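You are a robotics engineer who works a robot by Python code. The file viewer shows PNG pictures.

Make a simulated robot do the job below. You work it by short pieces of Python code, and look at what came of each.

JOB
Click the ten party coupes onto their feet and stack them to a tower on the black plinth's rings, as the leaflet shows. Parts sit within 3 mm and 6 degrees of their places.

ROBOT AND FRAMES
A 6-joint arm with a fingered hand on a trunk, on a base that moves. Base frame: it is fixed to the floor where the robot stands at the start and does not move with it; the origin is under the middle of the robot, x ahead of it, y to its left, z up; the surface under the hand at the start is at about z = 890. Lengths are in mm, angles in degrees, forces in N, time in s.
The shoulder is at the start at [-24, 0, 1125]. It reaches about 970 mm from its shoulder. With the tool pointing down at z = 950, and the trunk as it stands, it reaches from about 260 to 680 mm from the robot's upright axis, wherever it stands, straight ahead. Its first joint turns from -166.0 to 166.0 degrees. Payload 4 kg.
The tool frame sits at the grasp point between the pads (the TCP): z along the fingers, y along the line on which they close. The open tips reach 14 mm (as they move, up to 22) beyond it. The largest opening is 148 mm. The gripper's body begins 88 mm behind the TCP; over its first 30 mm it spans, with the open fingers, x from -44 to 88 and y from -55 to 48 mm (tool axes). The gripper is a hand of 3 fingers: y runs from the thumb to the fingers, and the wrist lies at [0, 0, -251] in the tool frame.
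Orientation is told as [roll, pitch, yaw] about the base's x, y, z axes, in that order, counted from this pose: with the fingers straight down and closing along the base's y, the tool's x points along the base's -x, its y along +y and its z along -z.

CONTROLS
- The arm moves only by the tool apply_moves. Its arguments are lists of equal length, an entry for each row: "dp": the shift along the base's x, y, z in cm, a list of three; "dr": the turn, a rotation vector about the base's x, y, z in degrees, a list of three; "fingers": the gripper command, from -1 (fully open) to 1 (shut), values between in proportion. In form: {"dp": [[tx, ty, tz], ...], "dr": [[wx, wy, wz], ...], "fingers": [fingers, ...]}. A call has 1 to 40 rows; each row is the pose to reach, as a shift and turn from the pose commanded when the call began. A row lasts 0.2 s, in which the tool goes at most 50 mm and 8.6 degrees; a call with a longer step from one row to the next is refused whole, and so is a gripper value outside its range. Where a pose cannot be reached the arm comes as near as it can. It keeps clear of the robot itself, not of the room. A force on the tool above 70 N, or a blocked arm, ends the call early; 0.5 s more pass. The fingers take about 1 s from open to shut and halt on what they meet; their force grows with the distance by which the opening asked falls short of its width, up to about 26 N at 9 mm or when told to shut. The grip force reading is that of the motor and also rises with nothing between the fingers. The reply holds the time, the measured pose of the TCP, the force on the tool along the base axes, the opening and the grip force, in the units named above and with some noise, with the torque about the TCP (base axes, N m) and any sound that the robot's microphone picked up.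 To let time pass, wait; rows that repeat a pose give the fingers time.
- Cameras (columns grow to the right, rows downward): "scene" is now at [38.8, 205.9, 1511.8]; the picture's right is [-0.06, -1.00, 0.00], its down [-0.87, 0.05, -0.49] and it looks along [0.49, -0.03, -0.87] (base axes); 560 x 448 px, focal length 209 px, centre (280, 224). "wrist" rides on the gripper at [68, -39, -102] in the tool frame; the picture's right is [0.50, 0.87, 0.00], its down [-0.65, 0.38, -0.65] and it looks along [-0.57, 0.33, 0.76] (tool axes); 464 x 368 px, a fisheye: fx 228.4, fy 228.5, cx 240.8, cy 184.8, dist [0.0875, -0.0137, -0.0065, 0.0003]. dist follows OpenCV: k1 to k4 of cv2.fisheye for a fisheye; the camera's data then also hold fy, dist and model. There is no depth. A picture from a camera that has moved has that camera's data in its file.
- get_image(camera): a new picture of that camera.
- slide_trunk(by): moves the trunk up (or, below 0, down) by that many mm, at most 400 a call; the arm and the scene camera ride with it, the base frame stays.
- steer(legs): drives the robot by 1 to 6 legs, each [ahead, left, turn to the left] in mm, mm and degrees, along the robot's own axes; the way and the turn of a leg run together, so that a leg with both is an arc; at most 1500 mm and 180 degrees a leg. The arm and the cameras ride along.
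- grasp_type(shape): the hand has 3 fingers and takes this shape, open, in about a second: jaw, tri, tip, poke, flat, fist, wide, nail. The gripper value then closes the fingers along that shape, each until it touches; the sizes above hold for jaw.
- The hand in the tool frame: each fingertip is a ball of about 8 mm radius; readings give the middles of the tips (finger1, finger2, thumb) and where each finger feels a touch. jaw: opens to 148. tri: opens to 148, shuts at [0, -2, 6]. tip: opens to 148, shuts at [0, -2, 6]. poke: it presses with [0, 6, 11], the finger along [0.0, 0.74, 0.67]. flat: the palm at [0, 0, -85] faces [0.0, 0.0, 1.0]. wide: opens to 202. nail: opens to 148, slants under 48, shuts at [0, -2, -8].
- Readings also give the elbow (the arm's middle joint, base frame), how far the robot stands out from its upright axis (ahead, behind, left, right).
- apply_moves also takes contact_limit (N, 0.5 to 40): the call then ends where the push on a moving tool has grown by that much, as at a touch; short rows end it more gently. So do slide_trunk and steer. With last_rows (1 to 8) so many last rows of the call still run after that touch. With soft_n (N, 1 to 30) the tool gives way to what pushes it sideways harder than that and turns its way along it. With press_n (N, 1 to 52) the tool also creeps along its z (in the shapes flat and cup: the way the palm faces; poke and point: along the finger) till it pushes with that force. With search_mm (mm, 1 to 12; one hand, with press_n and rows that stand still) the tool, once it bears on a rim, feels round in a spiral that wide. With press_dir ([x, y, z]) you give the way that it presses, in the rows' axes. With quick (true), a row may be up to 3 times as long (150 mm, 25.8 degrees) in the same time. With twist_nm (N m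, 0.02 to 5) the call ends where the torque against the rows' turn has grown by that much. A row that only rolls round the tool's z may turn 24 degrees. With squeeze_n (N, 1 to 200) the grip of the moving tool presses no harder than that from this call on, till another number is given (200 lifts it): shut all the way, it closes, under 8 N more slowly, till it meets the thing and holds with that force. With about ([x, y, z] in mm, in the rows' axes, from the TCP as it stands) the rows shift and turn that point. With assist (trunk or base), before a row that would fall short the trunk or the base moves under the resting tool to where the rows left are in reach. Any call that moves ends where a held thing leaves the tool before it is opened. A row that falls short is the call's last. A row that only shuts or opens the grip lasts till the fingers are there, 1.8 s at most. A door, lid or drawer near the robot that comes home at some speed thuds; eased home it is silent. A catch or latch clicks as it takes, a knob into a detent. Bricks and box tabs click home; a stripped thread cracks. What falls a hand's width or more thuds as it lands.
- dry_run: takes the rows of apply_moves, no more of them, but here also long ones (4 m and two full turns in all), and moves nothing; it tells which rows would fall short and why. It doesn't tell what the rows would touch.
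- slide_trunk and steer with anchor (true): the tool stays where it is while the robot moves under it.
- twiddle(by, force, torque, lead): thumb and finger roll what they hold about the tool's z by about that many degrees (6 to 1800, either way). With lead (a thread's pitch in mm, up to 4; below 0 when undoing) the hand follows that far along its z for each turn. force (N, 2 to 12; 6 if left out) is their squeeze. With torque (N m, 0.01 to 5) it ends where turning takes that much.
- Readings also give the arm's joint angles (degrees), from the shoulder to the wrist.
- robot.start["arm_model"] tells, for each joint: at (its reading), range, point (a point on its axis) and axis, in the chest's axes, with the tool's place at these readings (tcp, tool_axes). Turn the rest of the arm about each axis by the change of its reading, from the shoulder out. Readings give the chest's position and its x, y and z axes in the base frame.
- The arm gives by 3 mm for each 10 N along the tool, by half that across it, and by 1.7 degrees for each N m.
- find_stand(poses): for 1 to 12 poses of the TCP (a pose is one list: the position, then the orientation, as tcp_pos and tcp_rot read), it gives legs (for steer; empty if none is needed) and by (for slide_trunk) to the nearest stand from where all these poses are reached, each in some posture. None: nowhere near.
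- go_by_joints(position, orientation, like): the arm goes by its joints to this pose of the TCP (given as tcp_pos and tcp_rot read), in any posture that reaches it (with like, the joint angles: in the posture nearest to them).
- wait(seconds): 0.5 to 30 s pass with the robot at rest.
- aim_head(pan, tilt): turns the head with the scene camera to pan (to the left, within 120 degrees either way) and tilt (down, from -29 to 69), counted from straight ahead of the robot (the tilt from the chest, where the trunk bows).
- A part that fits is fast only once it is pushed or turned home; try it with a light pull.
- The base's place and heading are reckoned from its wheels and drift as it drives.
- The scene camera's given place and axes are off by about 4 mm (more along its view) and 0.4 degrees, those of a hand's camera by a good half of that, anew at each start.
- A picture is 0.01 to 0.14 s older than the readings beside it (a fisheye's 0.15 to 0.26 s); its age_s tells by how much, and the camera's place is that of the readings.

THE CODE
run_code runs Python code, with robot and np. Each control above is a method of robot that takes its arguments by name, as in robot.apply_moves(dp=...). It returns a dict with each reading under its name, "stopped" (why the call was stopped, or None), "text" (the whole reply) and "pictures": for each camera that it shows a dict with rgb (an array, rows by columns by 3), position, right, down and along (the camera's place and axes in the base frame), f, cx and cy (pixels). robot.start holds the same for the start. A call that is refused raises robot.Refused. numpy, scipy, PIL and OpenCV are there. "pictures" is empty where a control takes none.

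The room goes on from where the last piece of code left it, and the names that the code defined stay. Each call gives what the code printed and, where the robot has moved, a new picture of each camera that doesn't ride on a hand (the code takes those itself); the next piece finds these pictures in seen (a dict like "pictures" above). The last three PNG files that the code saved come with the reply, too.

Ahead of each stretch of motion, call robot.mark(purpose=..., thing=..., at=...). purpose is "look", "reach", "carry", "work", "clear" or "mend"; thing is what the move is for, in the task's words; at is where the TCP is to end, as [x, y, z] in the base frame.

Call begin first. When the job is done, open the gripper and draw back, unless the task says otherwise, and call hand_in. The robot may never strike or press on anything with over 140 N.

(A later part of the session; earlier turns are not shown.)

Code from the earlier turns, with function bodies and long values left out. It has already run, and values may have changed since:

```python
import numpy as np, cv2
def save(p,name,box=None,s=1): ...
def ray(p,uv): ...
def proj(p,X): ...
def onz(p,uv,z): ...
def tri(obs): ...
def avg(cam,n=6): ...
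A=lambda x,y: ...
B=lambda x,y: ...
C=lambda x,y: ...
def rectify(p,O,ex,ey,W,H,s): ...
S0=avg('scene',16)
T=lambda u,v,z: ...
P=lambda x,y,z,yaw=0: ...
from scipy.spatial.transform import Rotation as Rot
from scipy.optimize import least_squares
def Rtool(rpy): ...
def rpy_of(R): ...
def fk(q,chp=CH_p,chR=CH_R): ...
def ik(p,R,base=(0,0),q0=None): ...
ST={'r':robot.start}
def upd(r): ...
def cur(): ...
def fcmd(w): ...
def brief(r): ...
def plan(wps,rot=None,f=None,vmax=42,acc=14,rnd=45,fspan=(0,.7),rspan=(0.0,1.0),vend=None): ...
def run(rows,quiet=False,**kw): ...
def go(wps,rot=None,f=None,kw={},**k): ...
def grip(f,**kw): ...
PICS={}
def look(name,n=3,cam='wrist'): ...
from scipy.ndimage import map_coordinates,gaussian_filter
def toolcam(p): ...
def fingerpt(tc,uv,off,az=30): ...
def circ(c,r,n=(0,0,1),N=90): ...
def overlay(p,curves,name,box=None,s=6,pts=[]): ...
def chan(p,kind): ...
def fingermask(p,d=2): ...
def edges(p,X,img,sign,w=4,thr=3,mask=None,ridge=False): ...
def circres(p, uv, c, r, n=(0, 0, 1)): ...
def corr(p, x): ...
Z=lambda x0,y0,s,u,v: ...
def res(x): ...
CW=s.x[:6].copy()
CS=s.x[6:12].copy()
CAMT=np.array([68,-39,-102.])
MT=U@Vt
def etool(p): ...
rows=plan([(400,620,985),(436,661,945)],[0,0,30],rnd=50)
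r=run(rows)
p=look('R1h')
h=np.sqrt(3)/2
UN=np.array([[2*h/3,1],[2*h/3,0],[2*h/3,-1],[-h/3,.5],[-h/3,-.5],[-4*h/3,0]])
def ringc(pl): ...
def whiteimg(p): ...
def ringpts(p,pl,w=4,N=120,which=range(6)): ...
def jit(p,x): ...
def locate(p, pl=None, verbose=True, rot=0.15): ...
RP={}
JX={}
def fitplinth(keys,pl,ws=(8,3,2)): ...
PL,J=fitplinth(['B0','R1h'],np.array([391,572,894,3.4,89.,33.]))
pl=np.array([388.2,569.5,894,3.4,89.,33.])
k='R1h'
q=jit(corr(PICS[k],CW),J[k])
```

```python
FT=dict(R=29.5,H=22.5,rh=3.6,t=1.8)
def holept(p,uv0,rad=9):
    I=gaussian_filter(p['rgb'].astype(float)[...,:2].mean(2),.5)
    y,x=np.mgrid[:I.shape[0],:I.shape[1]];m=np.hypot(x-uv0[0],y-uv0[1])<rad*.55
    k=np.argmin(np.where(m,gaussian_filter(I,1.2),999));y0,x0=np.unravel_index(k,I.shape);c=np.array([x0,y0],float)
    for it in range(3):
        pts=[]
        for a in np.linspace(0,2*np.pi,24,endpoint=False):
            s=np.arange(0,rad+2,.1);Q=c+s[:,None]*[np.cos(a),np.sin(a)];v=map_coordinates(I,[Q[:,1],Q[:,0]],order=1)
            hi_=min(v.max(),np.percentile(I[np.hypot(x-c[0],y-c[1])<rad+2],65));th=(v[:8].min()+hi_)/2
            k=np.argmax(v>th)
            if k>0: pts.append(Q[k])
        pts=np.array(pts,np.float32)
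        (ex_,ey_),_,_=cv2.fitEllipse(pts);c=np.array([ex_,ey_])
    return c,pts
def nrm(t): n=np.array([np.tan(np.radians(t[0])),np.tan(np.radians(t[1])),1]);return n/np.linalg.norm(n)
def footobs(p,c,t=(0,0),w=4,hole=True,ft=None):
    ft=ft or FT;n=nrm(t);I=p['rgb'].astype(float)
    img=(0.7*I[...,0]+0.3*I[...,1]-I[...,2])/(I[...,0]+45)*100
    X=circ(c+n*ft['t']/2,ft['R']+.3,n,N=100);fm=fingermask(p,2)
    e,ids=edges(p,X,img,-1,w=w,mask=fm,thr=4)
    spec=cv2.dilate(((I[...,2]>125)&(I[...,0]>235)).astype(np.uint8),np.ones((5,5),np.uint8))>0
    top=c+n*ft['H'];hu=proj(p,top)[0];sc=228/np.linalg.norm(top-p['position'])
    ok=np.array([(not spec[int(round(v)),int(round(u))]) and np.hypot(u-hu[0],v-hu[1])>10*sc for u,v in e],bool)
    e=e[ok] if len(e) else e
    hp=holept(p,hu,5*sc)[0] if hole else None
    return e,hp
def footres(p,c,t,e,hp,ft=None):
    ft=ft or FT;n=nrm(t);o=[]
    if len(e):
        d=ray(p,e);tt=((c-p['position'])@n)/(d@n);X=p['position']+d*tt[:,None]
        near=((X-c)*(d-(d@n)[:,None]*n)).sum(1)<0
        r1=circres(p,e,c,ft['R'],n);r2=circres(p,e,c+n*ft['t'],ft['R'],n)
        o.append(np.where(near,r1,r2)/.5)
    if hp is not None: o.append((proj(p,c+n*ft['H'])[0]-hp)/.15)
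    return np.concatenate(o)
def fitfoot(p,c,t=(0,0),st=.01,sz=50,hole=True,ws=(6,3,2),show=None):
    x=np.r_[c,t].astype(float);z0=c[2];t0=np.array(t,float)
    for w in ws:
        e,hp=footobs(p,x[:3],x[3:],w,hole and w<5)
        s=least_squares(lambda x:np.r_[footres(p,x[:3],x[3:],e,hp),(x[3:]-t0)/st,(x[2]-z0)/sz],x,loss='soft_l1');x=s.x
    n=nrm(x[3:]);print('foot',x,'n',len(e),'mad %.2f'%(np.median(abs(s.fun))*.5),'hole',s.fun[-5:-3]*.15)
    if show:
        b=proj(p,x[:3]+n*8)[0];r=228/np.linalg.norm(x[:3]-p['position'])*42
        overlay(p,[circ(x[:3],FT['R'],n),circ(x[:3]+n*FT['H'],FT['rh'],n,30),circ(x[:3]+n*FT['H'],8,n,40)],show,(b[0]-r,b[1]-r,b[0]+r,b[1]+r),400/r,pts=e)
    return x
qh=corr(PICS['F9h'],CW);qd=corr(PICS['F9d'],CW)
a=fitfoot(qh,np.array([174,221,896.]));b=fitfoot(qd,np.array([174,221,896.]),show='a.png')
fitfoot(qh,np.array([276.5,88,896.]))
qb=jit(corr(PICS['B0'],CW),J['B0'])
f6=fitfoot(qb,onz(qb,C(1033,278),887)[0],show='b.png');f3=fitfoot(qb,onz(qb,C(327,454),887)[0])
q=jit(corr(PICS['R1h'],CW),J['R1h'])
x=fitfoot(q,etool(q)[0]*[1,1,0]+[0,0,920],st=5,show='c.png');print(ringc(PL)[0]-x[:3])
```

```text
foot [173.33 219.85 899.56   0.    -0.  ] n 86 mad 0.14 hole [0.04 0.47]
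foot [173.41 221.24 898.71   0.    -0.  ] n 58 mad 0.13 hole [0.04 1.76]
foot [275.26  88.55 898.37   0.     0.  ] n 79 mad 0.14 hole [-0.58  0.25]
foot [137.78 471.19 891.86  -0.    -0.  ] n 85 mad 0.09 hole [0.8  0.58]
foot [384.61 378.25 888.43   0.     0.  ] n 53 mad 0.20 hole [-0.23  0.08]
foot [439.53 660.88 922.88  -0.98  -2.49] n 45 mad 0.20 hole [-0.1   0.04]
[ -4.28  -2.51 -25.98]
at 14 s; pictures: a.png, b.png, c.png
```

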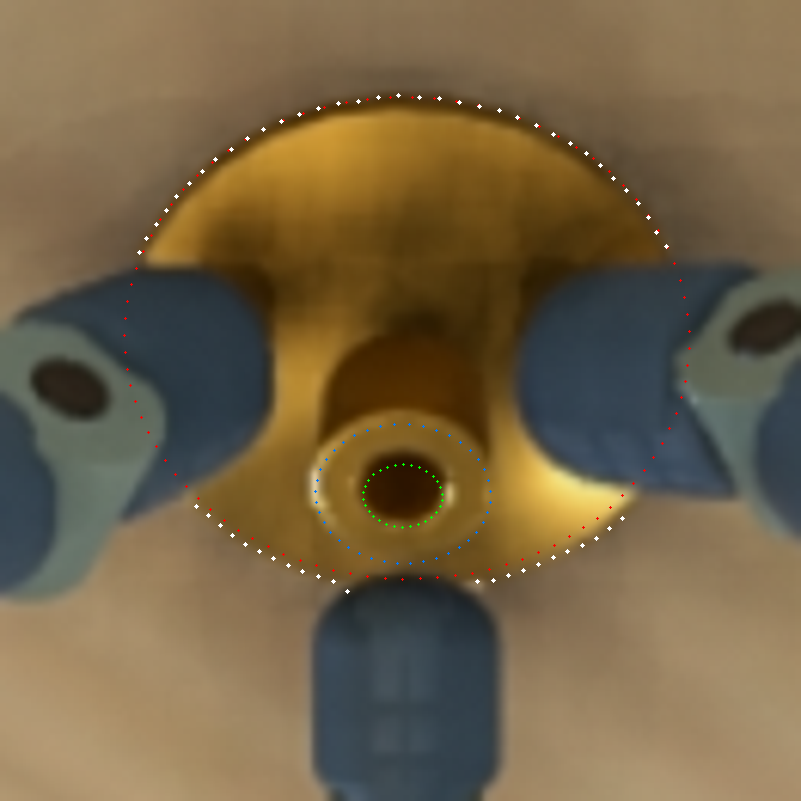

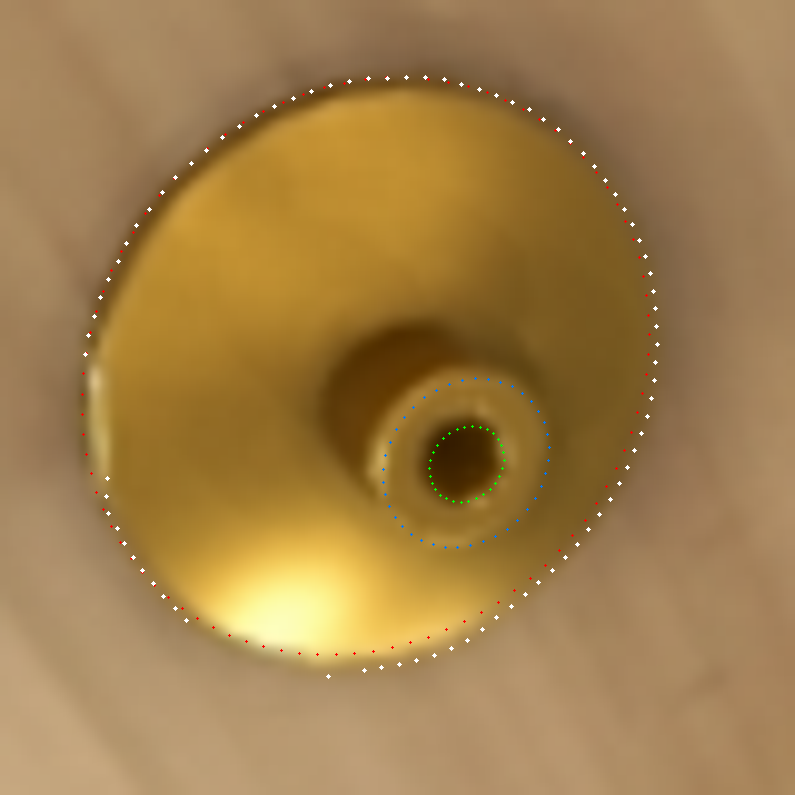

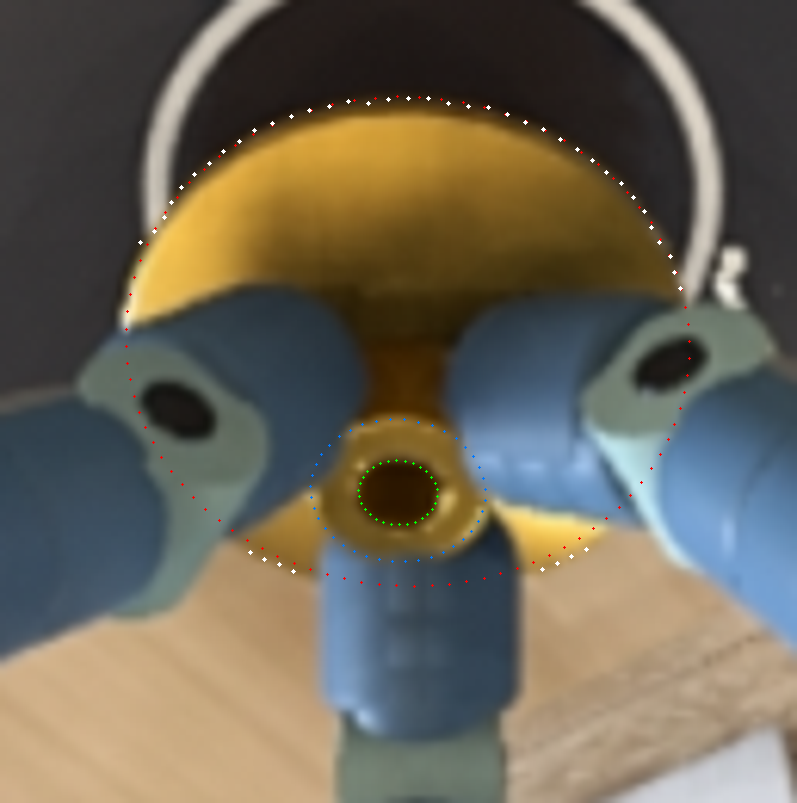

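```python
FT.update(R=30,H=22.)
x=fitfoot(q,etool(q)[0]*[1,1,0]+[0,0,920],st=1.5);d=ringc(PL)[0]-x[:3];print(d)
def rel(ds,f=None,dr=None,**kw):
    ds=np.array(ds,float).reshape(-1,3);fs=[ST['f'] if f is None else f]*len(ds) if np.ndim(f)==0 else list(f)
    return run(dict(dp=(ds/10).tolist(),dr=(np.zeros_like(ds) if dr is None else np.array(dr,float)).tolist(),fingers=[float(a) for a in fs]),**kw)
rel([d*[.6,.6,.3],d*[1,1,.6],d+[0,0,4],d+[0,0,1.5],d+[0,0,-.5],d+[0,0,-2]],contact_limit=2.5)
p=look('R1d');q,_,_=locate(p);x=fitfoot(q,ringc(PL)[0],st=1.5,show='a.png');print(ringc(PL)[0]-x[:3])
```

```text
foot [440.06 661.57 921.72  -0.47  -1.57] n 46 mad 0.19 hole [-0.09  0.02]
[ -4.81  -3.21 -24.82]
time_s=16.5 | stopped=stopped in row 6: the force on the tool changed by as much as was asked; the commanded pose now lies on the row's line, as far along as the tool got | tcp_pos=[432.6, 657.6, 919.9] | tcp_rot=[0.1, -0.1, 29.7] | contact_force=[0.7, 0.2, 0.4] | grip_width=9.9 | gripper_force=12.1 | fingertips=[[9.9, 5.8, 5.6], [-9.6, 5.0, 6.0], [0.1, -15.5, 5.4]]
    {'touch': [[6.4, 2.4, 6.3], [-5.9, 2.9, 6.2], [-0.9, -10.5, 6.8]], "joints allow a turn about the tool's z of": [240.0, -100.0], 'stopped in row 6': "the force on the tool changed by as much as was asked; the commanded pose now lies on the row's line, as far along as the tool got"}
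locate [-0.36  3.74 -0.94 -0.26 -0.05  0.  ] n {1: 68, 2: 82, 4: 71} mad 0.0696193084904436
foot [435.01 660.2  895.92   0.13  -0.09] n 47 mad 0.25 hole [-0.04  0.21]
[ 0.23 -1.83  0.98]
at 17 s; pictures: scene, a.png
```

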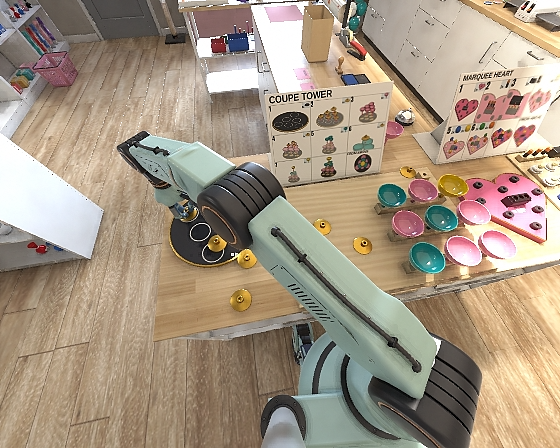

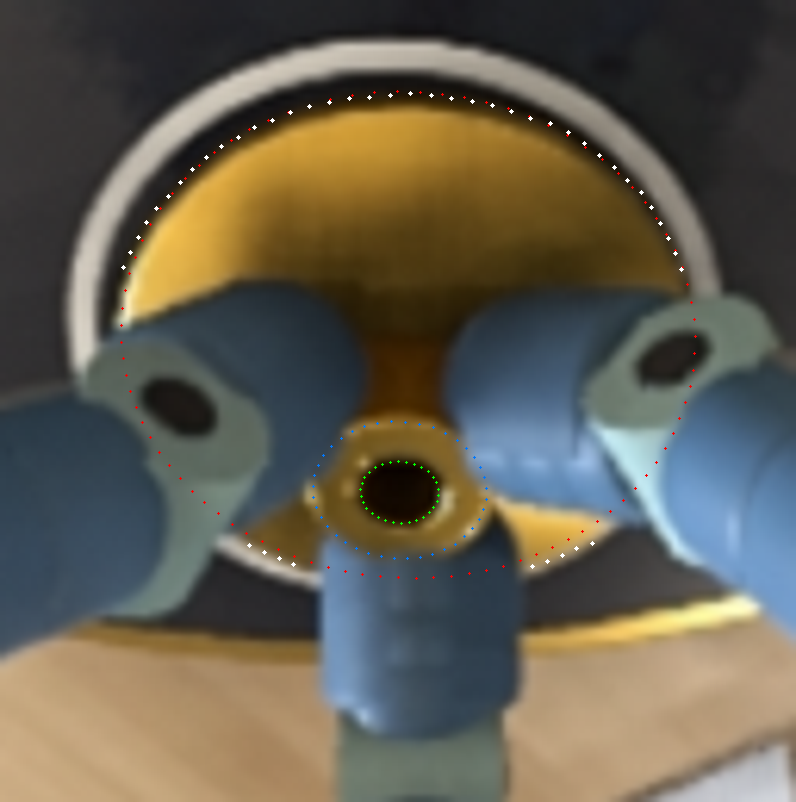

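```python
FT.update(R=29.8,H=21.8)
def chk(name,j,show=None,n=2):
    p=look(name,n);q,_,jx=locate(p);x=fitfoot(q,ringc(PL)[j]-[0,0,.3],st=.01,sz=.05,show=show);e=ringc(PL)[j]-x[:3];print('to go',e,'cam',q['position']);return e,q,x
e,q,x=chk('R1d',0)
rel([[e[0],e[1],0.2]])
e,q,x=chk('R1e',0,'a.png')
```

```text
locate [-0.35  3.77 -0.94 -0.27 -0.04 -0.  ] n {1: 67, 2: 82, 4: 71} mad 0.06669755238294581
foot [434.8  659.79 896.6    0.    -0.  ] n 48 mad 0.27 hole [-0.01  0.11]
to go [ 0.45 -1.43  0.3 ] cam [ 389.05  593.46 1020.97]
time_s=17.3 | stopped=None | tcp_pos=[435.1, 654.8, 920.5] | tcp_rot=[0.2, -0.1, 29.7] | contact_force=[0.7, 0.1, -0.8] | grip_width=10.3 | gripper_force=11.8 | fingertips=[[9.9, 5.8, 5.6], [-9.6, 5.0, 6.0], [0.1, -15.5, 5.4]]
    {'touch': [[5.7, 1.7, 5.4], [-5.6, 3.1, 6.4], [-1.0, -10.1, 5.9]], "joints allow a turn about the tool's z of": [240.0, -100.0]}
locate [-0.19  2.41 -1.15 -0.29  0.02 -0.06] n {1: 72, 2: 82, 4: 73} mad 0.0727864739632271
foot [435.33 658.24 896.62   0.    -0.  ] n 47 mad 0.26 hole [ 0.08 -0.04]
to go [-0.08  0.12  0.28] cam [ 389.61  591.99 1021.15]
at 17 s; pictures: scene, a.png
```

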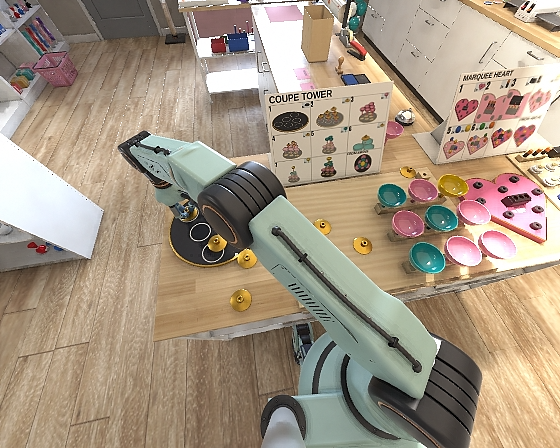

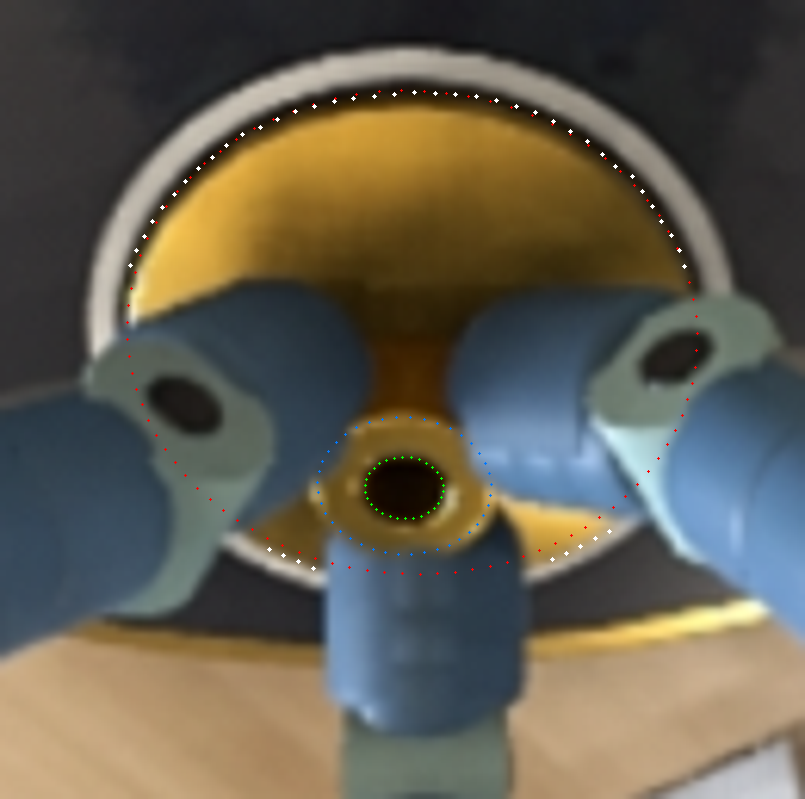

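```python
RC=Rot.from_rotvec(np.radians(CW[3:])).as_matrix()
def tool_of(q):
    M=np.stack([q['right'],q['down'],q['along']],1)@RC.T;R=M@MT.T
    return q['position']-M@CW[:3]-R@CAMT,R
def cam_at(p,pos,R=None):
    q=corr(p,CW)
    if R is not None: q['right'],q['down'],q['along']=(R@MT@RC).T
    t,_=tool_of(q);q['position']=q['position']+(pos-t);return q
tp,tR=tool_of(q);print(tp,rpy_of(tR),'foot in tool',tR.T@(x[:3]-tp))
CMD={'p':tp.copy(),'R':Rtool(ST['r']['tcp_rot'])}
def cur(): return CMD['p'].copy(),CMD['R'].copy()
def run(rows,quiet=False,**kw):
    z0=ST['r']['tcp_pos'];r=upd(robot.apply_moves(**rows,**kw))
    if r['stopped'] or kw.get('press_n'):
        dm=np.array(r['tcp_pos'])-z0;D=np.array(rows['dp'])*10
        k=int(np.argmin(np.linalg.norm(D-dm,axis=1)));CMD['p']+=[D[k][0],D[k][1],dm[2]]
    else:
        k=-1;CMD['p']+=np.array(rows['dp'][-1])*10
    CMD['R']=Rot.from_rotvec(np.radians(rows['dr'][k])).as_matrix()@CMD['R'];ST['f']=rows['fingers'][k]
    if not quiet: brief(r)
    return r
def brief(r):
    print('t',r['time_s'],'STOP '+r['stopped'][:70] if r['stopped'] else '','cmd',CMD['p'],'tcp',r['tcp_pos'],r['tcp_rot'],'F',r.get('mean force',r['contact_force']),'w',r['grip_width'],'g',r['gripper_force'],'tips',r['fingertips'],'touch',r.get('touch'))
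    for l in r['text'].split('\n'):
        if any(s in l.lower() for s in ['sound','click','thud','short','heard','search','sank','snap']): print('   !!',l)
def see(name,n=2,rings=True,w0=7):
    p=look(name,n);q=cam_at(p,CMD['p'])
    if rings:
        x=np.zeros(6);C6=ringc(PL);rp={}
        for w in [w0,3,2]:
            rp=ringpts(jit(q,x),PL,w)
            if sum(len(e) for e in rp.values())<40: rp={};break
            s=least_squares(lambda x:np.concatenate([circres(jit(q,x),e,C6[j],PL[5])/.5 for j,e in rp.items()]+[x[:3]/2,x[3:]/.15]),x,loss='soft_l1' if w==w0 else 'cauchy');x=s.x
        if rp:
            q=jit(q,x);print('  located',x,{j+1:len(e) for j,e in rp.items()},'mad %.2f'%(np.median(abs(s.fun))*.5));CMD['p']=tool_of(q)[0]
        else: print('  no rings')
    PICS[name+'_q']=q;return q
def join(a,b):
    # rows b (planned from the present pose) after rows a that stand still
    return {k:a[k]+b[k] for k in a}
def hold(f,n=1): return dict(dp=[[0,0,0]]*n,dr=[[0,0,0]]*n,fingers=[f]*n)
FO=fcmd(38)
robot.mark(purpose='clear',thing='foot',at=(tp+[0,0,40]).tolist())
run(hold(FO))
robot.mark(purpose='reach',thing='foot',at=[453,506,921])
go([tp+[0,0,50],(453,506,968)],[0,0,30],rnd=35)
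q=see('F2h');save(q,'a.png',None,3)
x=fitfoot(q,np.array([453,506,896.6]),sz=.3,show='b.png')
```

```text
[433.14 658.62 919.37] [-0.12 -0.08 29.65] foot in tool [-1.68 -1.37 22.75]
t 19.0  cmd [433.14 658.62 919.37] tcp [434.1, 654.5, 921.1] [0.2, -0.1, 29.7] F [0.18, 0.16, 0.13] w 37.1 g 0.1 tips [[23.8, 14.0, 5.9], [-22.6, 12.9, 5.8], [-0.7, -27.1, 6.2]] touch None
t 21.0  cmd [453. 506. 968.] tcp [453.5, 503.2, 969.7] [-0.3, -0.2, 30.2] F [0.0, -0.6, -0.8] w 37.1 g 0.1 tips [[23.8, 14.0, 5.9], [-22.6, 12.9, 5.8], [-0.7, -27.1, 6.2]] touch None
  located [-1.14  0.4  -0.61  0.13 -0.12 -0.1 ] {1: 70, 2: 67, 3: 83, 4: 69, 5: 105, 6: 81} mad 0.06
foot [451.86 506.87 901.48  -0.    -0.  ] n 70 mad 0.15 hole [0.03 1.25]
at 21 s; pictures: scene, a.png, b.png
```

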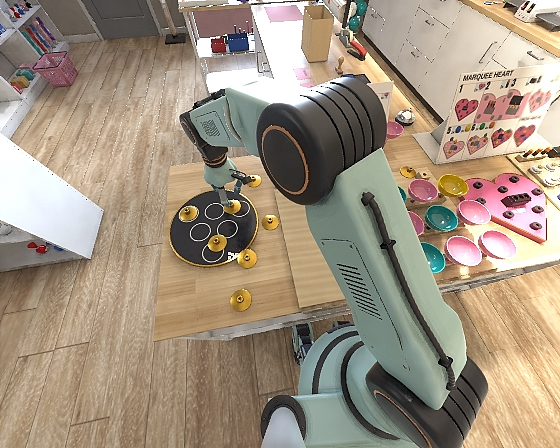

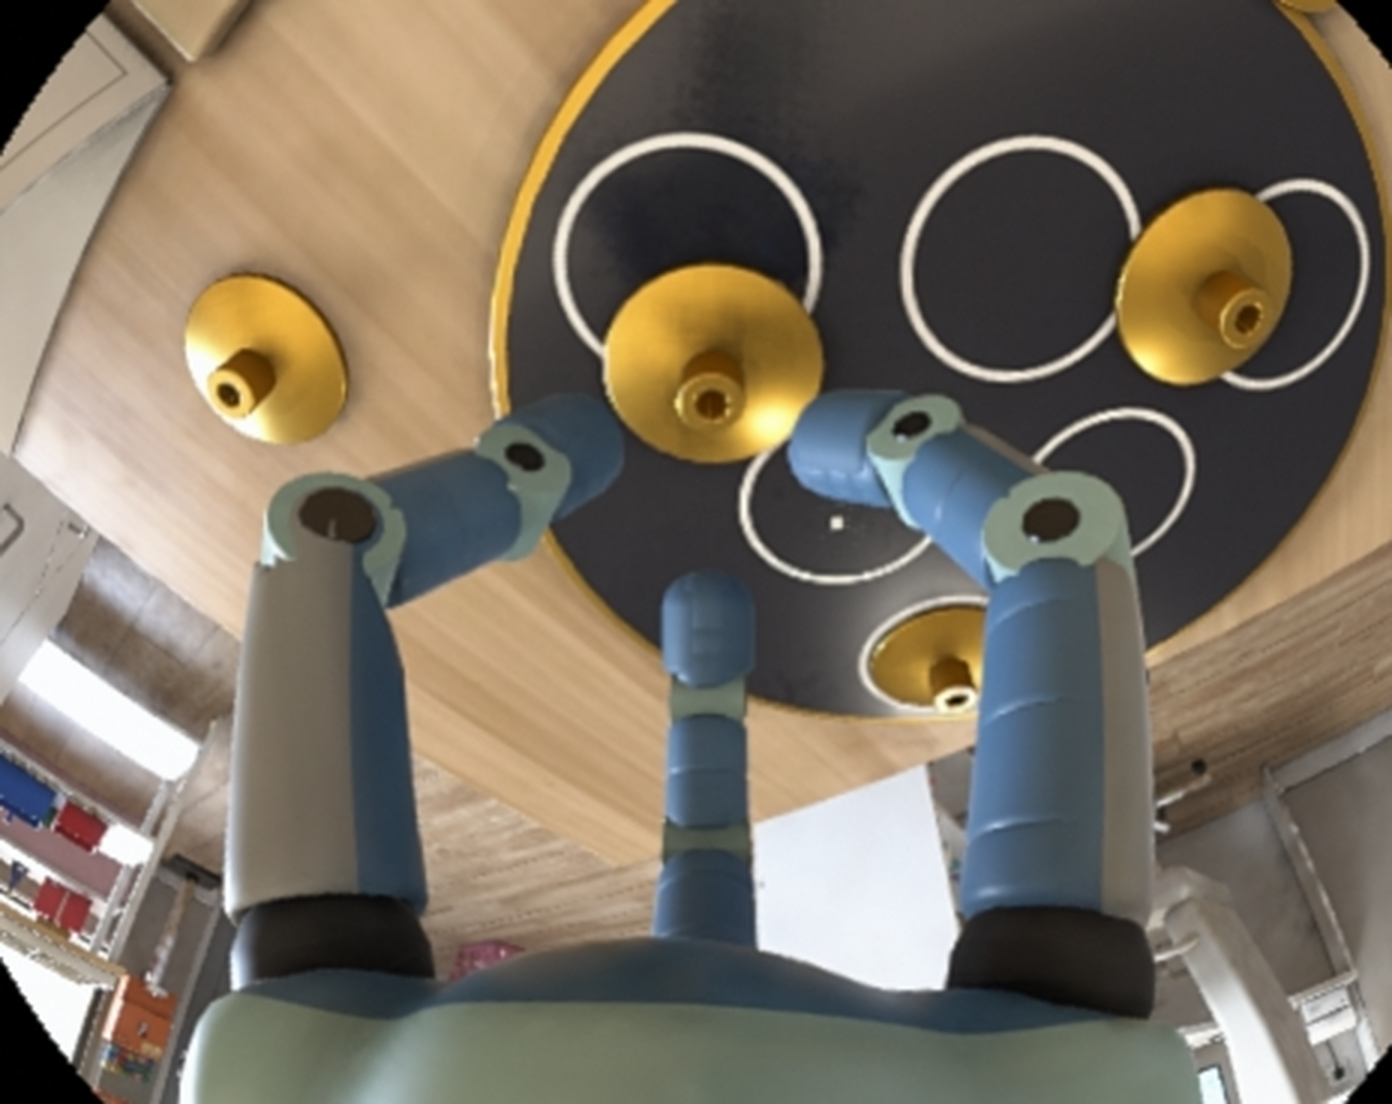

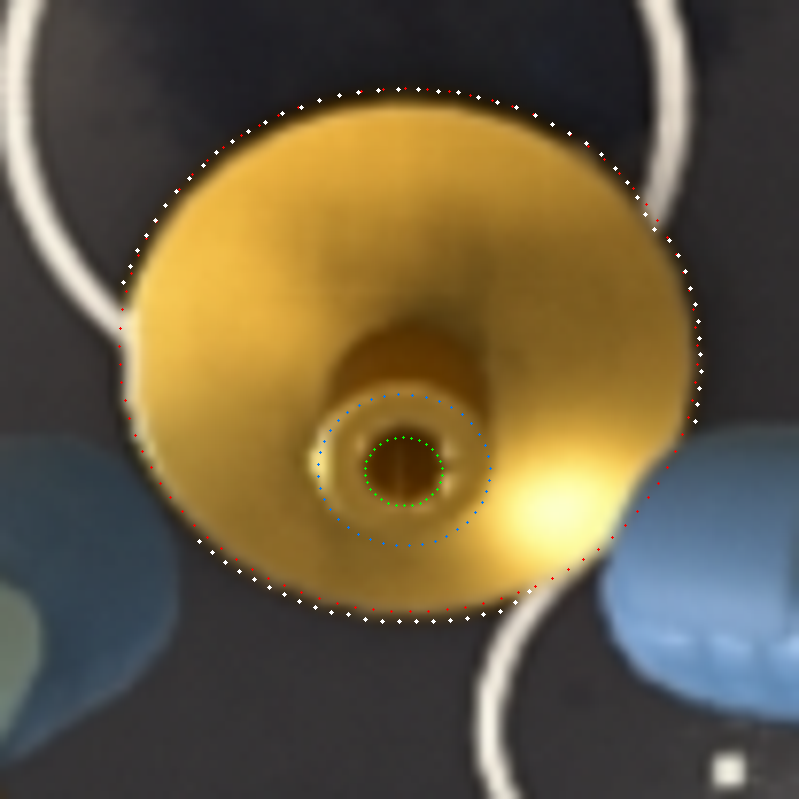

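```python
def footres(p,c,t,e,hp,b=0,ft=None):
    ft=ft or FT;n=nrm(t);o=[];R=ft['R']+b
    if len(e):
        d=ray(p,e);tt=((c-p['position'])@n)/(d@n);X=p['position']+d*tt[:,None]
        near=((X-c)*(d-(d@n)[:,None]*n)).sum(1)<0
        o.append(np.where(near,circres(p,e,c,R,n),circres(p,e,c+n*ft['t'],R,n))/1.0)
    if hp is not None: o.append((proj(p,c+n*ft['H'])[0]-hp)/.2)
    return np.concatenate(o)
def fitfoot(p,c,t=(0,0),st=.01,sz=.01,hole=True,ws=(7,3,2),show=None,sb=1.,v=True):
    x=np.r_[c,t,0].astype(float);z0=c[2];t0=np.array(t,float)
    for w in ws:
        e,hp=footobs(p,x[:3],x[3:5],w,hole and w<5)
        s=least_squares(lambda x:np.r_[footres(p,x[:3],x[3:5],e,hp,x[5]),(x[3:5]-t0)/st,(x[2]-z0)/sz,x[5]/sb],x,loss='soft_l1');x=s.x
    n=nrm(x[3:5])
    if v: print('foot',x,'n',len(e),'mad %.2f'%(np.median(abs(s.fun))),'hole',s.fun[-6:-4]*.2 if hole else '')
    if show:
        b=proj(p,x[:3]+n*8)[0];r=228/np.linalg.norm(x[:3]-p['position'])*42
        overlay(p,[circ(x[:3],FT['R'],n),circ(x[:3]+n*FT['H'],FT['rh'],n,30),circ(x[:3]+n*FT['H'],8,n,40)],show,(b[0]-r,b[1]-r,b[0]+r,b[1]+r),300/r,pts=e)
    return x
ZP=PL[2]-.2
for c0,qq in [([452,507,ZP],q),([313,548,ZP],q),([435,658,ZP],PICS['R1e'] and locate(PICS['R1e'],verbose=False)[0])]:
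    x=fitfoot(qq,np.array(c0),hole=False);hp=holept(qq,proj(qq,x[:3]+[0,0,21.5])[0],5*228/np.linalg.norm(x[:3]+[0,0,22]-qq['position']))[0]
    for H in [21,22]: print('   H',H,onz(qq,hp,ZP+H)[0]-x[:3])
x1=fitfoot(q,np.array([573,433,888.]),sz=3,sb=.1)
```

```text
foot [453.05 508.9  896.7    0.    -0.     0.9 ] n 73 mad 0.11 hole 
   H 21 [-0.06 -0.36 21.  ]
   H 22 [-0.35 -0.82 22.  ]
foot [315.08 550.89 896.7   -0.     0.     1.09] n 84 mad 0.14 hole 
   H 21 [ 0.37 -0.66 21.  ]
   H 22 [ 0.99 -1.39 22.  ]
foot [435.44 658.42 896.7    0.     0.     0.26] n 48 mad 0.29 hole 
   H 21 [ 0.26  0.28 21.  ]
   H 22 [-0.18 -0.36 22.  ]
foot [573.08 432.97 888.31   0.     0.     0.  ] n 68 mad 0.10 hole [-0.03 -0.01]
at 21 s; pictures: none, as the robot has not moved
```

```python
FT.update(H=21.)
GO=np.array([-1.5,-1.3,23.3])
def pickfoot(f,rot=None):
    c,R=cur();R=R if rot is None else Rtool(rot)
    t=f[:3]-R@GO;n=-R[:,2]
    rows=plan([t+n*22,t],R,FO,vmax=25,acc=12,rnd=15,rspan=(0,.6))
    l={k:[rows[k][-1]] for k in rows};l['fingers']=[1.]
    rows=join(rows,dict(l,fingers=[FO]));rows=join(rows,l)
    return run(rows,squeeze_n=12)
def heldfoot(q,show=None,dz=None):
    c,R=cur();c0=c+R@GO
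    x=fitfoot(q,c0,st=1.,sz=.4,show=show);return x
def carryfoot(j,yaw=30,via=[],up=28):
    T=ringc(PL)[j];T[2]=ZP;t=T-Rtool([0,0,yaw])@GO
    robot.mark(purpose='carry',thing='foot',at=t.tolist())
    c,_=cur();zt=max(c[2],t[2])+up
    go([[c[0],c[1],zt]]+via+[[t[0],t[1],zt],t+[0,0,10]],[0,0,yaw],rnd=30,rspan=(.1,.85))
    q=see(f'R{j+1}h');x=heldfoot(q,'a.png');d=T-x[:3];print('to go',d)
    if abs(d[:2]).max()>6 or abs(d[2]+10)>4: print('CHECK');return False
    rel([d*[1,1,.4],d+[0,0,3],d+[0,0,1],d+[0,0,-.3]],contact_limit=2.5)
    q=see(f'R{j+1}d');x=fitfoot(q,T,show='b.png');e=T-x[:3];print('left',e)
    return e
pickfoot(np.array([453.05,508.8,ZP]))
e=carryfoot(1,up=16)
```

```text
t 23.6  cmd [451.1  509.18 920.  ] tcp [451.7, 507.8, 920.7] [-0.3, -0.1, 30.2] F [0.1, 0.08, 0.08] w 11.5 g 12.4 tips [[12.1, 7.7, 5.1], [-12.6, 5.9, 5.9], [-0.4, -11.3, 4.1]] touch [[6.4, 5.9, 5.6], [-8.3, 2.9, 5.9], [1.2, -6.2, 4.0]]
t 24.9  cmd [437.97 570.31 930.  ] tcp [439.8, 567.6, 930.4] [-0.3, 0.0, 30.2] F [0.3, 0.4, -0.8] w 11.4 g 12.0 tips [[12.1, 7.7, 5.1], [-12.6, 5.9, 5.9], [-0.4, -11.3, 4.1]] touch [[7.0, 6.4, 6.0], [-7.7, 2.7, 6.0], [1.0, -5.9, 5.5]]
  located [ 0.91 -2.18  3.49 -0.08 -0.06 -0.11] {1: 55, 2: 65, 3: 83, 4: 98, 5: 61, 6: 29} mad 0.08
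foot [440.06 571.89 910.19  -0.68   0.63   0.97] n 24 mad 0.28 hole [-0.1  -0.03]
to go [ -0.14  -1.96 -13.49]
t 26.3 STOP stopped in row 4: the force on the tool changed by as much as was aske cmd [438.97 565.95 922.04] tcp [439.2, 564.4, 919.0] [-0.2, 0.0, 30.2] F [-0.8, 0.5, 1.0] w 11.1 g 12.4 tips [[11.6, 7.0, 6.1], [-12.4, 6.5, 5.0], [-0.4, -11.3, 4.1]] touch [[7.5, 6.2, 6.7], [-7.4, 4.3, 6.3], [0.6, -6.0, 4.5]]
  located [-0.58  1.19 -2.24 -0.11 -0.   -0.01] {1: 59, 2: 70, 3: 84, 4: 94, 5: 62, 6: 22} mad 0.09
foot [438.96 570.51 896.7   -0.     0.     0.36] n 49 mad 0.29 hole [-0.49 -0.2 ]
left [ 0.96 -0.58 -0.  ]
at 26 s; pictures: scene, a.png, b.png
```

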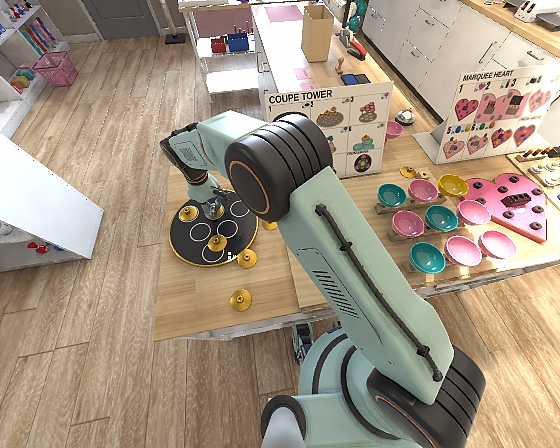

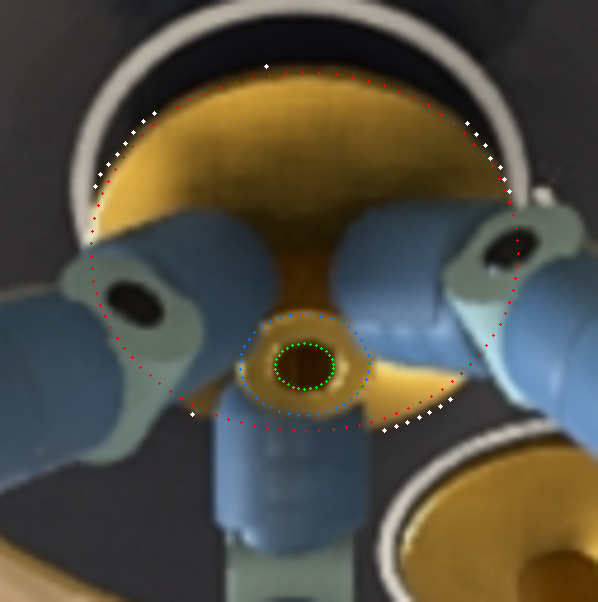

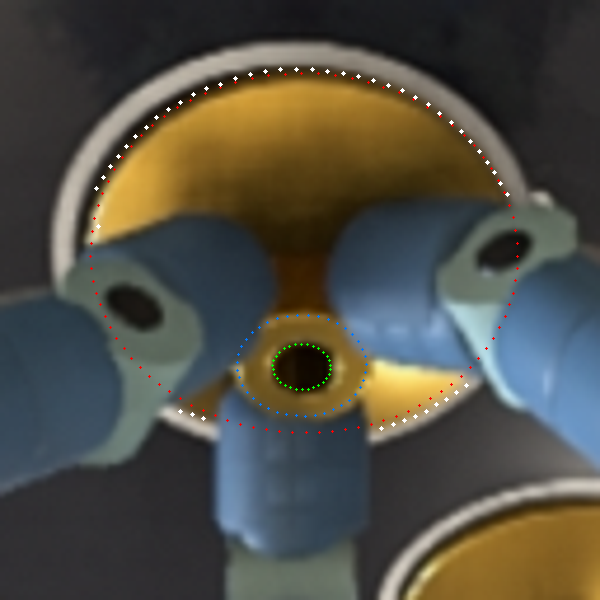

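```python
import time
T=ringc(PL)[1];T[2]=ZP
for i in range(2):
    q=see('t',n=1);x=fitfoot(q,T);print(CMD['p'],T-x[:3],PICS['t']['age_s'],PICS['t']['position'])
    time.sleep(.4)
```

```text
located [-0.01  0.21  0.13 -0.11  0.   -0.01] {1: 59, 2: 70, 3: 84, 4: 94, 5: 63, 6: 22} mad 0.10
foot [438.96 570.51 896.7   -0.     0.     0.36] n 49 mad 0.28 hole [-0.51 -0.2 ]
[438.41 566.94 919.67] [ 0.95 -0.58 -0.  ] 0.222 [ 400.3  497.5 1023.4]
  located [-0.01  0.2   0.13 -0.11  0.   -0.01] {1: 60, 2: 71, 3: 84, 4: 94, 5: 63, 6: 22} mad 0.09
foot [439.   570.52 896.7   -0.     0.     0.39] n 48 mad 0.26 hole [-0.56 -0.2 ]
[438.41 566.94 919.68] [ 0.92 -0.58 -0.  ] 0.222 [ 400.3  497.5 1023.4]
at 26 s; pictures: none, as the robot has not moved
```

```python
qq=PICS['F2h_q'];print('leaflet corner',onz(qq,C(168,85),888),onz(qq,C(15,450),888))
_look=look
def look(name,n=2,cam='wrist'):
    time.sleep(.35);a=robot.get_image(camera=cam)['pictures'][cam]['rgb'].astype(float)
    for i in range(4):
        time.sleep(.15);b=robot.get_image(camera=cam)['pictures'][cam]['rgb'].astype(float)
        d=np.percentile(abs(gaussian_filter((a-b).mean(2),1)),99.8);a=b
        if i>0 or d>5: print('  settle',i,round(d,1))
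        if d<5: break
    return _look(name,n,cam)
def release(e=(0,0,0),f=None):
    f=FO if f is None else f;e=np.array([e[0],e[1],0.])
    robot.mark(purpose='clear',thing='foot',at=(CMD['p']+[0,0,40]).tolist())
    if np.linalg.norm(e)>.5: rel([e,e,e],f=[ST['f'],ST['f'],f])
    else: run(hold(f))
release(T-x[:3])
f1=np.array([573.1,433,888.3]);robot.mark(purpose='reach',thing='foot',at=(f1+[0,0,23]).tolist())
c,_=cur();go([c+[0,0,45],(571,436,958)],[0,0,-50],rnd=30,rspan=(.1,1))
q=see('F1h');save(q,'a.png',None,2.5)
x=fitfoot(q,f1,sz=1,sb=.1,show='b.png');fitfoot(q,np.r_[ringc(PL)[1][:2],ZP]);print(ringc(PL)[1])
```

```text
leaflet corner [[534.67 352.6  888.  ]] [[718.43 375.38 888.  ]]
t 27.7  cmd [439.33 566.36 919.68] tcp [440.6, 565.3, 920.9] [-0.2, -0.1, 30.2] F [0.23, -0.17, 0.08] w 38.7 g 0.0 tips [[22.8, 14.1, 5.8], [-22.9, 13.0, 5.8], [-0.3, -27.1, 6.1]] touch None
t 31.0  cmd [571. 436. 958.] tcp [571.4, 434.1, 959.2] [-0.2, 0.3, -49.8] F [0.6, 0.0, -0.5] w 38.7 g 0.1 tips [[23.2, 12.6, 5.5], [-22.9, 13.0, 5.8], [-0.3, -27.1, 6.1]] touch None
  settle 0 18.7
  settle 1 10.3
  settle 2 6.2
  settle 3 2.9
  no rings
foot [576.4  428.91 889.55   0.    -0.     0.03] n 61 mad 0.16 hole [-0.08 -0.3 ]
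Traceback (most recent call last):
  File "code22", line 21, in <module>
    x=fitfoot(q,f1,sz=1,sb=.1,show='b.png');fitfoot(q,np.r_[ringc(PL)[1][:2],ZP]);print(ringc(PL)[1])
                                            ~~~~~~~^^^^^^^^^^^^^^^^^^^^^^^^^^^^^^
  File "code19", line 14, in fitfoot
    s=least_squares(lambda x:np.r_[footres(p,x[:3],x[3:5],e,hp,x[5]),(x[3:5]-t0)/st,(x[2]-z0)/sz,x[5]/sb],x,loss='soft_l1');x=s.x
  File "code19", line 14, in <lambda>
    s=least_squares(lambda x:np.r_[footres(p,x[:3],x[3:5],e,hp,x[5]),(x[3:5]-t0)/st,(x[2]-z0)/sz,x[5]/sb],x,loss='soft_l1');x=s.x
                                   ~~~~~~~^^^^^^^^^^^^^^^^^^^^^^^^^^
  File "code19", line 9, in footres
    return np.concatenate(o)
           ~~~~~~~~~~~~~~^^^
ValueError: need at least one array to concatenate
at 31 s; pictures: scene, a.png, b.png
```

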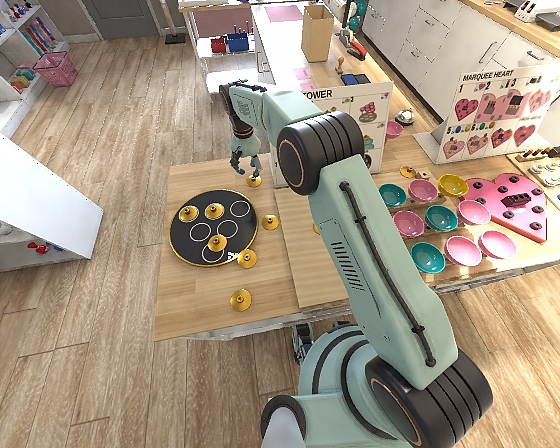

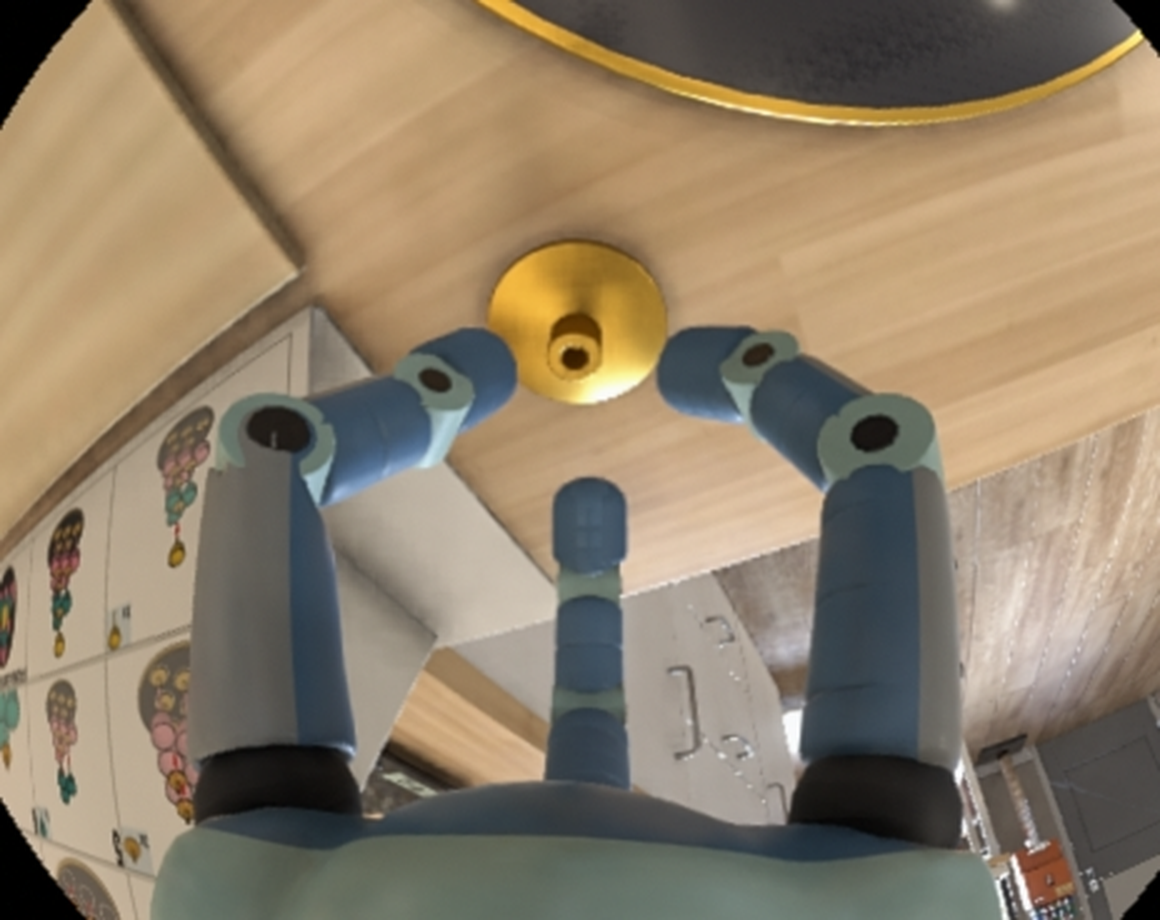

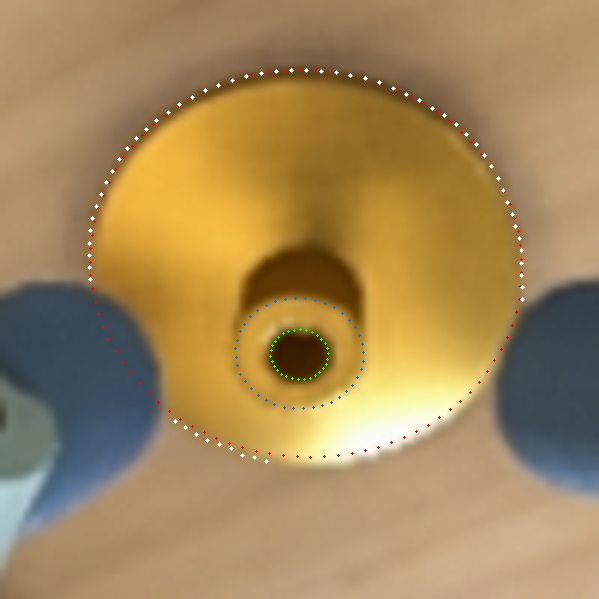

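```python
pickfoot(x)
e=carryfoot(2,yaw=-25,up=26)
save(PICS['R3d'],'c.png',None,2.5)
```

```text
t 33.7  cmd [576.43 430.89 912.85] tcp [576.3, 428.5, 913.2] [-0.2, 0.2, -49.7] F [-0.06, 0.06, 0.25] w 9.7 g 9.9 tips [[11.0, 6.8, 5.9], [-12.0, 6.8, 5.5], [-0.4, -12.1, 6.3]] touch [[6.0, 5.0, 5.9], [-8.2, 4.1, 6.0], [-0.1, -5.7, 6.0]]
t 35.7  cmd [443.78 483.32 930.  ] tcp [445.5, 480.8, 930.4] [0.1, 0.1, -25.1] F [0.0, -0.1, 0.7] w 10.6 g 7.9 tips [[12.1, 6.9, 6.2], [-11.7, 7.1, 5.2], [0.0, -11.7, 6.0]] touch [[6.8, 3.8, 6.9], [-7.3, 3.3, 4.9], [0.3, -5.8, 6.1]]
  settle 0 20.6
  settle 1 2.8
  located [-1.45  3.49  1.24 -0.09 -0.03 -0.03] {1: 60, 2: 86, 3: 56, 4: 93, 5: 78} mad 0.10
foot [446.25 488.44 908.02  -0.36  -0.85   0.73] n 39 mad 0.26 hole [ 0.   -0.03]
to go [ -1.66  -6.94 -11.32]
CHECK
Traceback (most recent call last):
  File "code23", line 4, in <module>
    save(PICS['R3d'],'c.png',None,2.5)
         ~~~~^^^^^^^
KeyError: 'R3d'
at 36 s; pictures: scene, a.png
```

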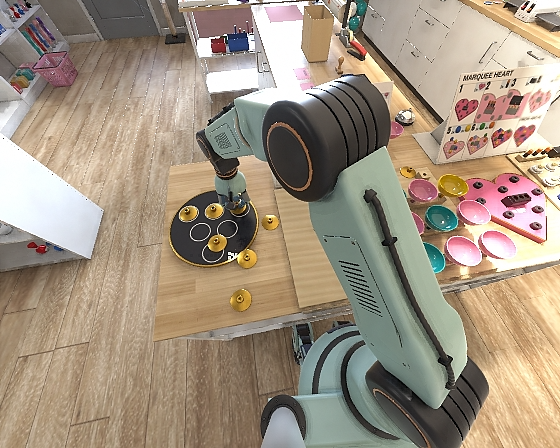

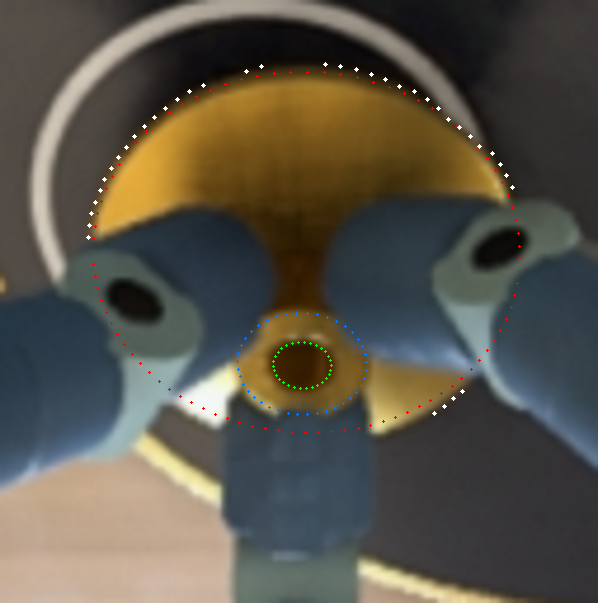

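```python
def setfoot(j,T=None):
    if T is None: T=ringc(PL)[j];T[2]=ZP
    q=PICS[f'R{j+1}h_q'];x=heldfoot(q);d=T-x[:3];print('in tool',CMD['R'].T@(x[:3]-CMD['p']),'to go',d)
    if abs(d[:2]).max()>9 or abs(d[2]+10)>4: raise Exception('check')
    rel([d*[.7,.7,.3],d*[1,1,0]+[0,0,d[2]+4],d+[0,0,1.5],d+[0,0,0]],contact_limit=2.5)
    q=see(f'R{j+1}d');x=fitfoot(q,T,show='b.png');e=T-x[:3];print('left',e);return e
def carryfoot(j,yaw=30,via=[],up=28):
    T=ringc(PL)[j];T[2]=ZP;t=T-Rtool([0,0,yaw])@GO
    robot.mark(purpose='carry',thing='foot',at=t.tolist())
    c,_=cur();zt=max(c[2],t[2])+up
    go([[c[0],c[1],zt]]+via+[[t[0],t[1],zt],t+[0,0,10]],[0,0,yaw],rnd=30,rspan=(.1,.85))
    q=see(f'R{j+1}h');return setfoot(j)
e=setfoot(2)
if np.linalg.norm(e)<2.5:
    release(e)
    f4=np.array([315.1,550.9,ZP]);robot.mark(purpose='reach',thing='foot',at=(f4+[0,0,23]).tolist())
    c,_=cur();go([c+[0,0,45],(315,551,962)],[0,0,5],rnd=30,rspan=(.1,1))
    q=see('F4h');save(q,'a.png',None,2.5)
    x=fitfoot(q,f4,show='c.png')
```

```text
foot [446.25 488.44 908.02  -0.36  -0.85   0.73] n 39 mad 0.26 hole [ 0.   -0.03]
in tool [-2.71  3.3  23.26] to go [ -1.66  -6.94 -11.32]
t 37.4 STOP stopped in row 4: the force on the tool changed by as much as was aske cmd [440.73 479.66 920.98] tcp [444.4, 474.1, 920.1] [0.1, 0.2, -25.1] F [0.1, -0.6, 0.2] w 10.7 g 10.0 tips [[10.6, 7.5, 5.9], [-11.7, 7.1, 5.2], [0.0, -11.7, 6.0]] touch [[6.8, 5.2, 6.1], [-6.6, 4.1, 4.3], [0.8, -6.5, 6.4]]
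  settle 0 10.5
  settle 1 11.4
  settle 2 5.6
  settle 3 28.6
  located [ 0.47 -0.19 -1.26 -0.09  0.11 -0.  ] {1: 57, 2: 79, 3: 68, 4: 64, 5: 80} mad 0.12
foot [444.57 481.12 896.7    0.    -0.     0.49] n 46 mad 0.16 hole [ 0.12 -0.15]
left [ 0.02  0.38 -0.  ]
t 38.5  cmd [441.01 479.29 919.56] tcp [444.4, 474.1, 919.9] [0.1, 0.2, -25.1] F [0.08, -0.19, 0.45] w 39.1 g 0.0 tips [[23.7, 12.9, 6.5], [-23.9, 14.7, 4.8], [0.7, -27.3, 6.1]] touch None
t 40.4  cmd [315. 551. 962.] tcp [316.5, 545.7, 961.9] [-0.3, 0.2, 5.4] F [-0.1, 0.1, -0.2] w 38.9 g 0.0 tips [[23.7, 12.9, 6.5], [-23.9, 14.7, 4.8], [0.7, -27.3, 6.1]] touch None
  settle 0 12.4
  settle 1 9.5
  settle 2 10.9
  settle 3 21.3
  located [ 1.9  -1.13 -0.85 -0.1  -0.49 -1.08] {1: 51, 2: 79, 3: 23, 4: 90, 5: 79, 6: 69} mad 0.09
foot [316.27 550.29 896.7   -0.    -0.     0.96] n 72 mad 0.10 hole [0.13 0.35]
at 40 s; pictures: scene, b.png, a.png, c.png
```

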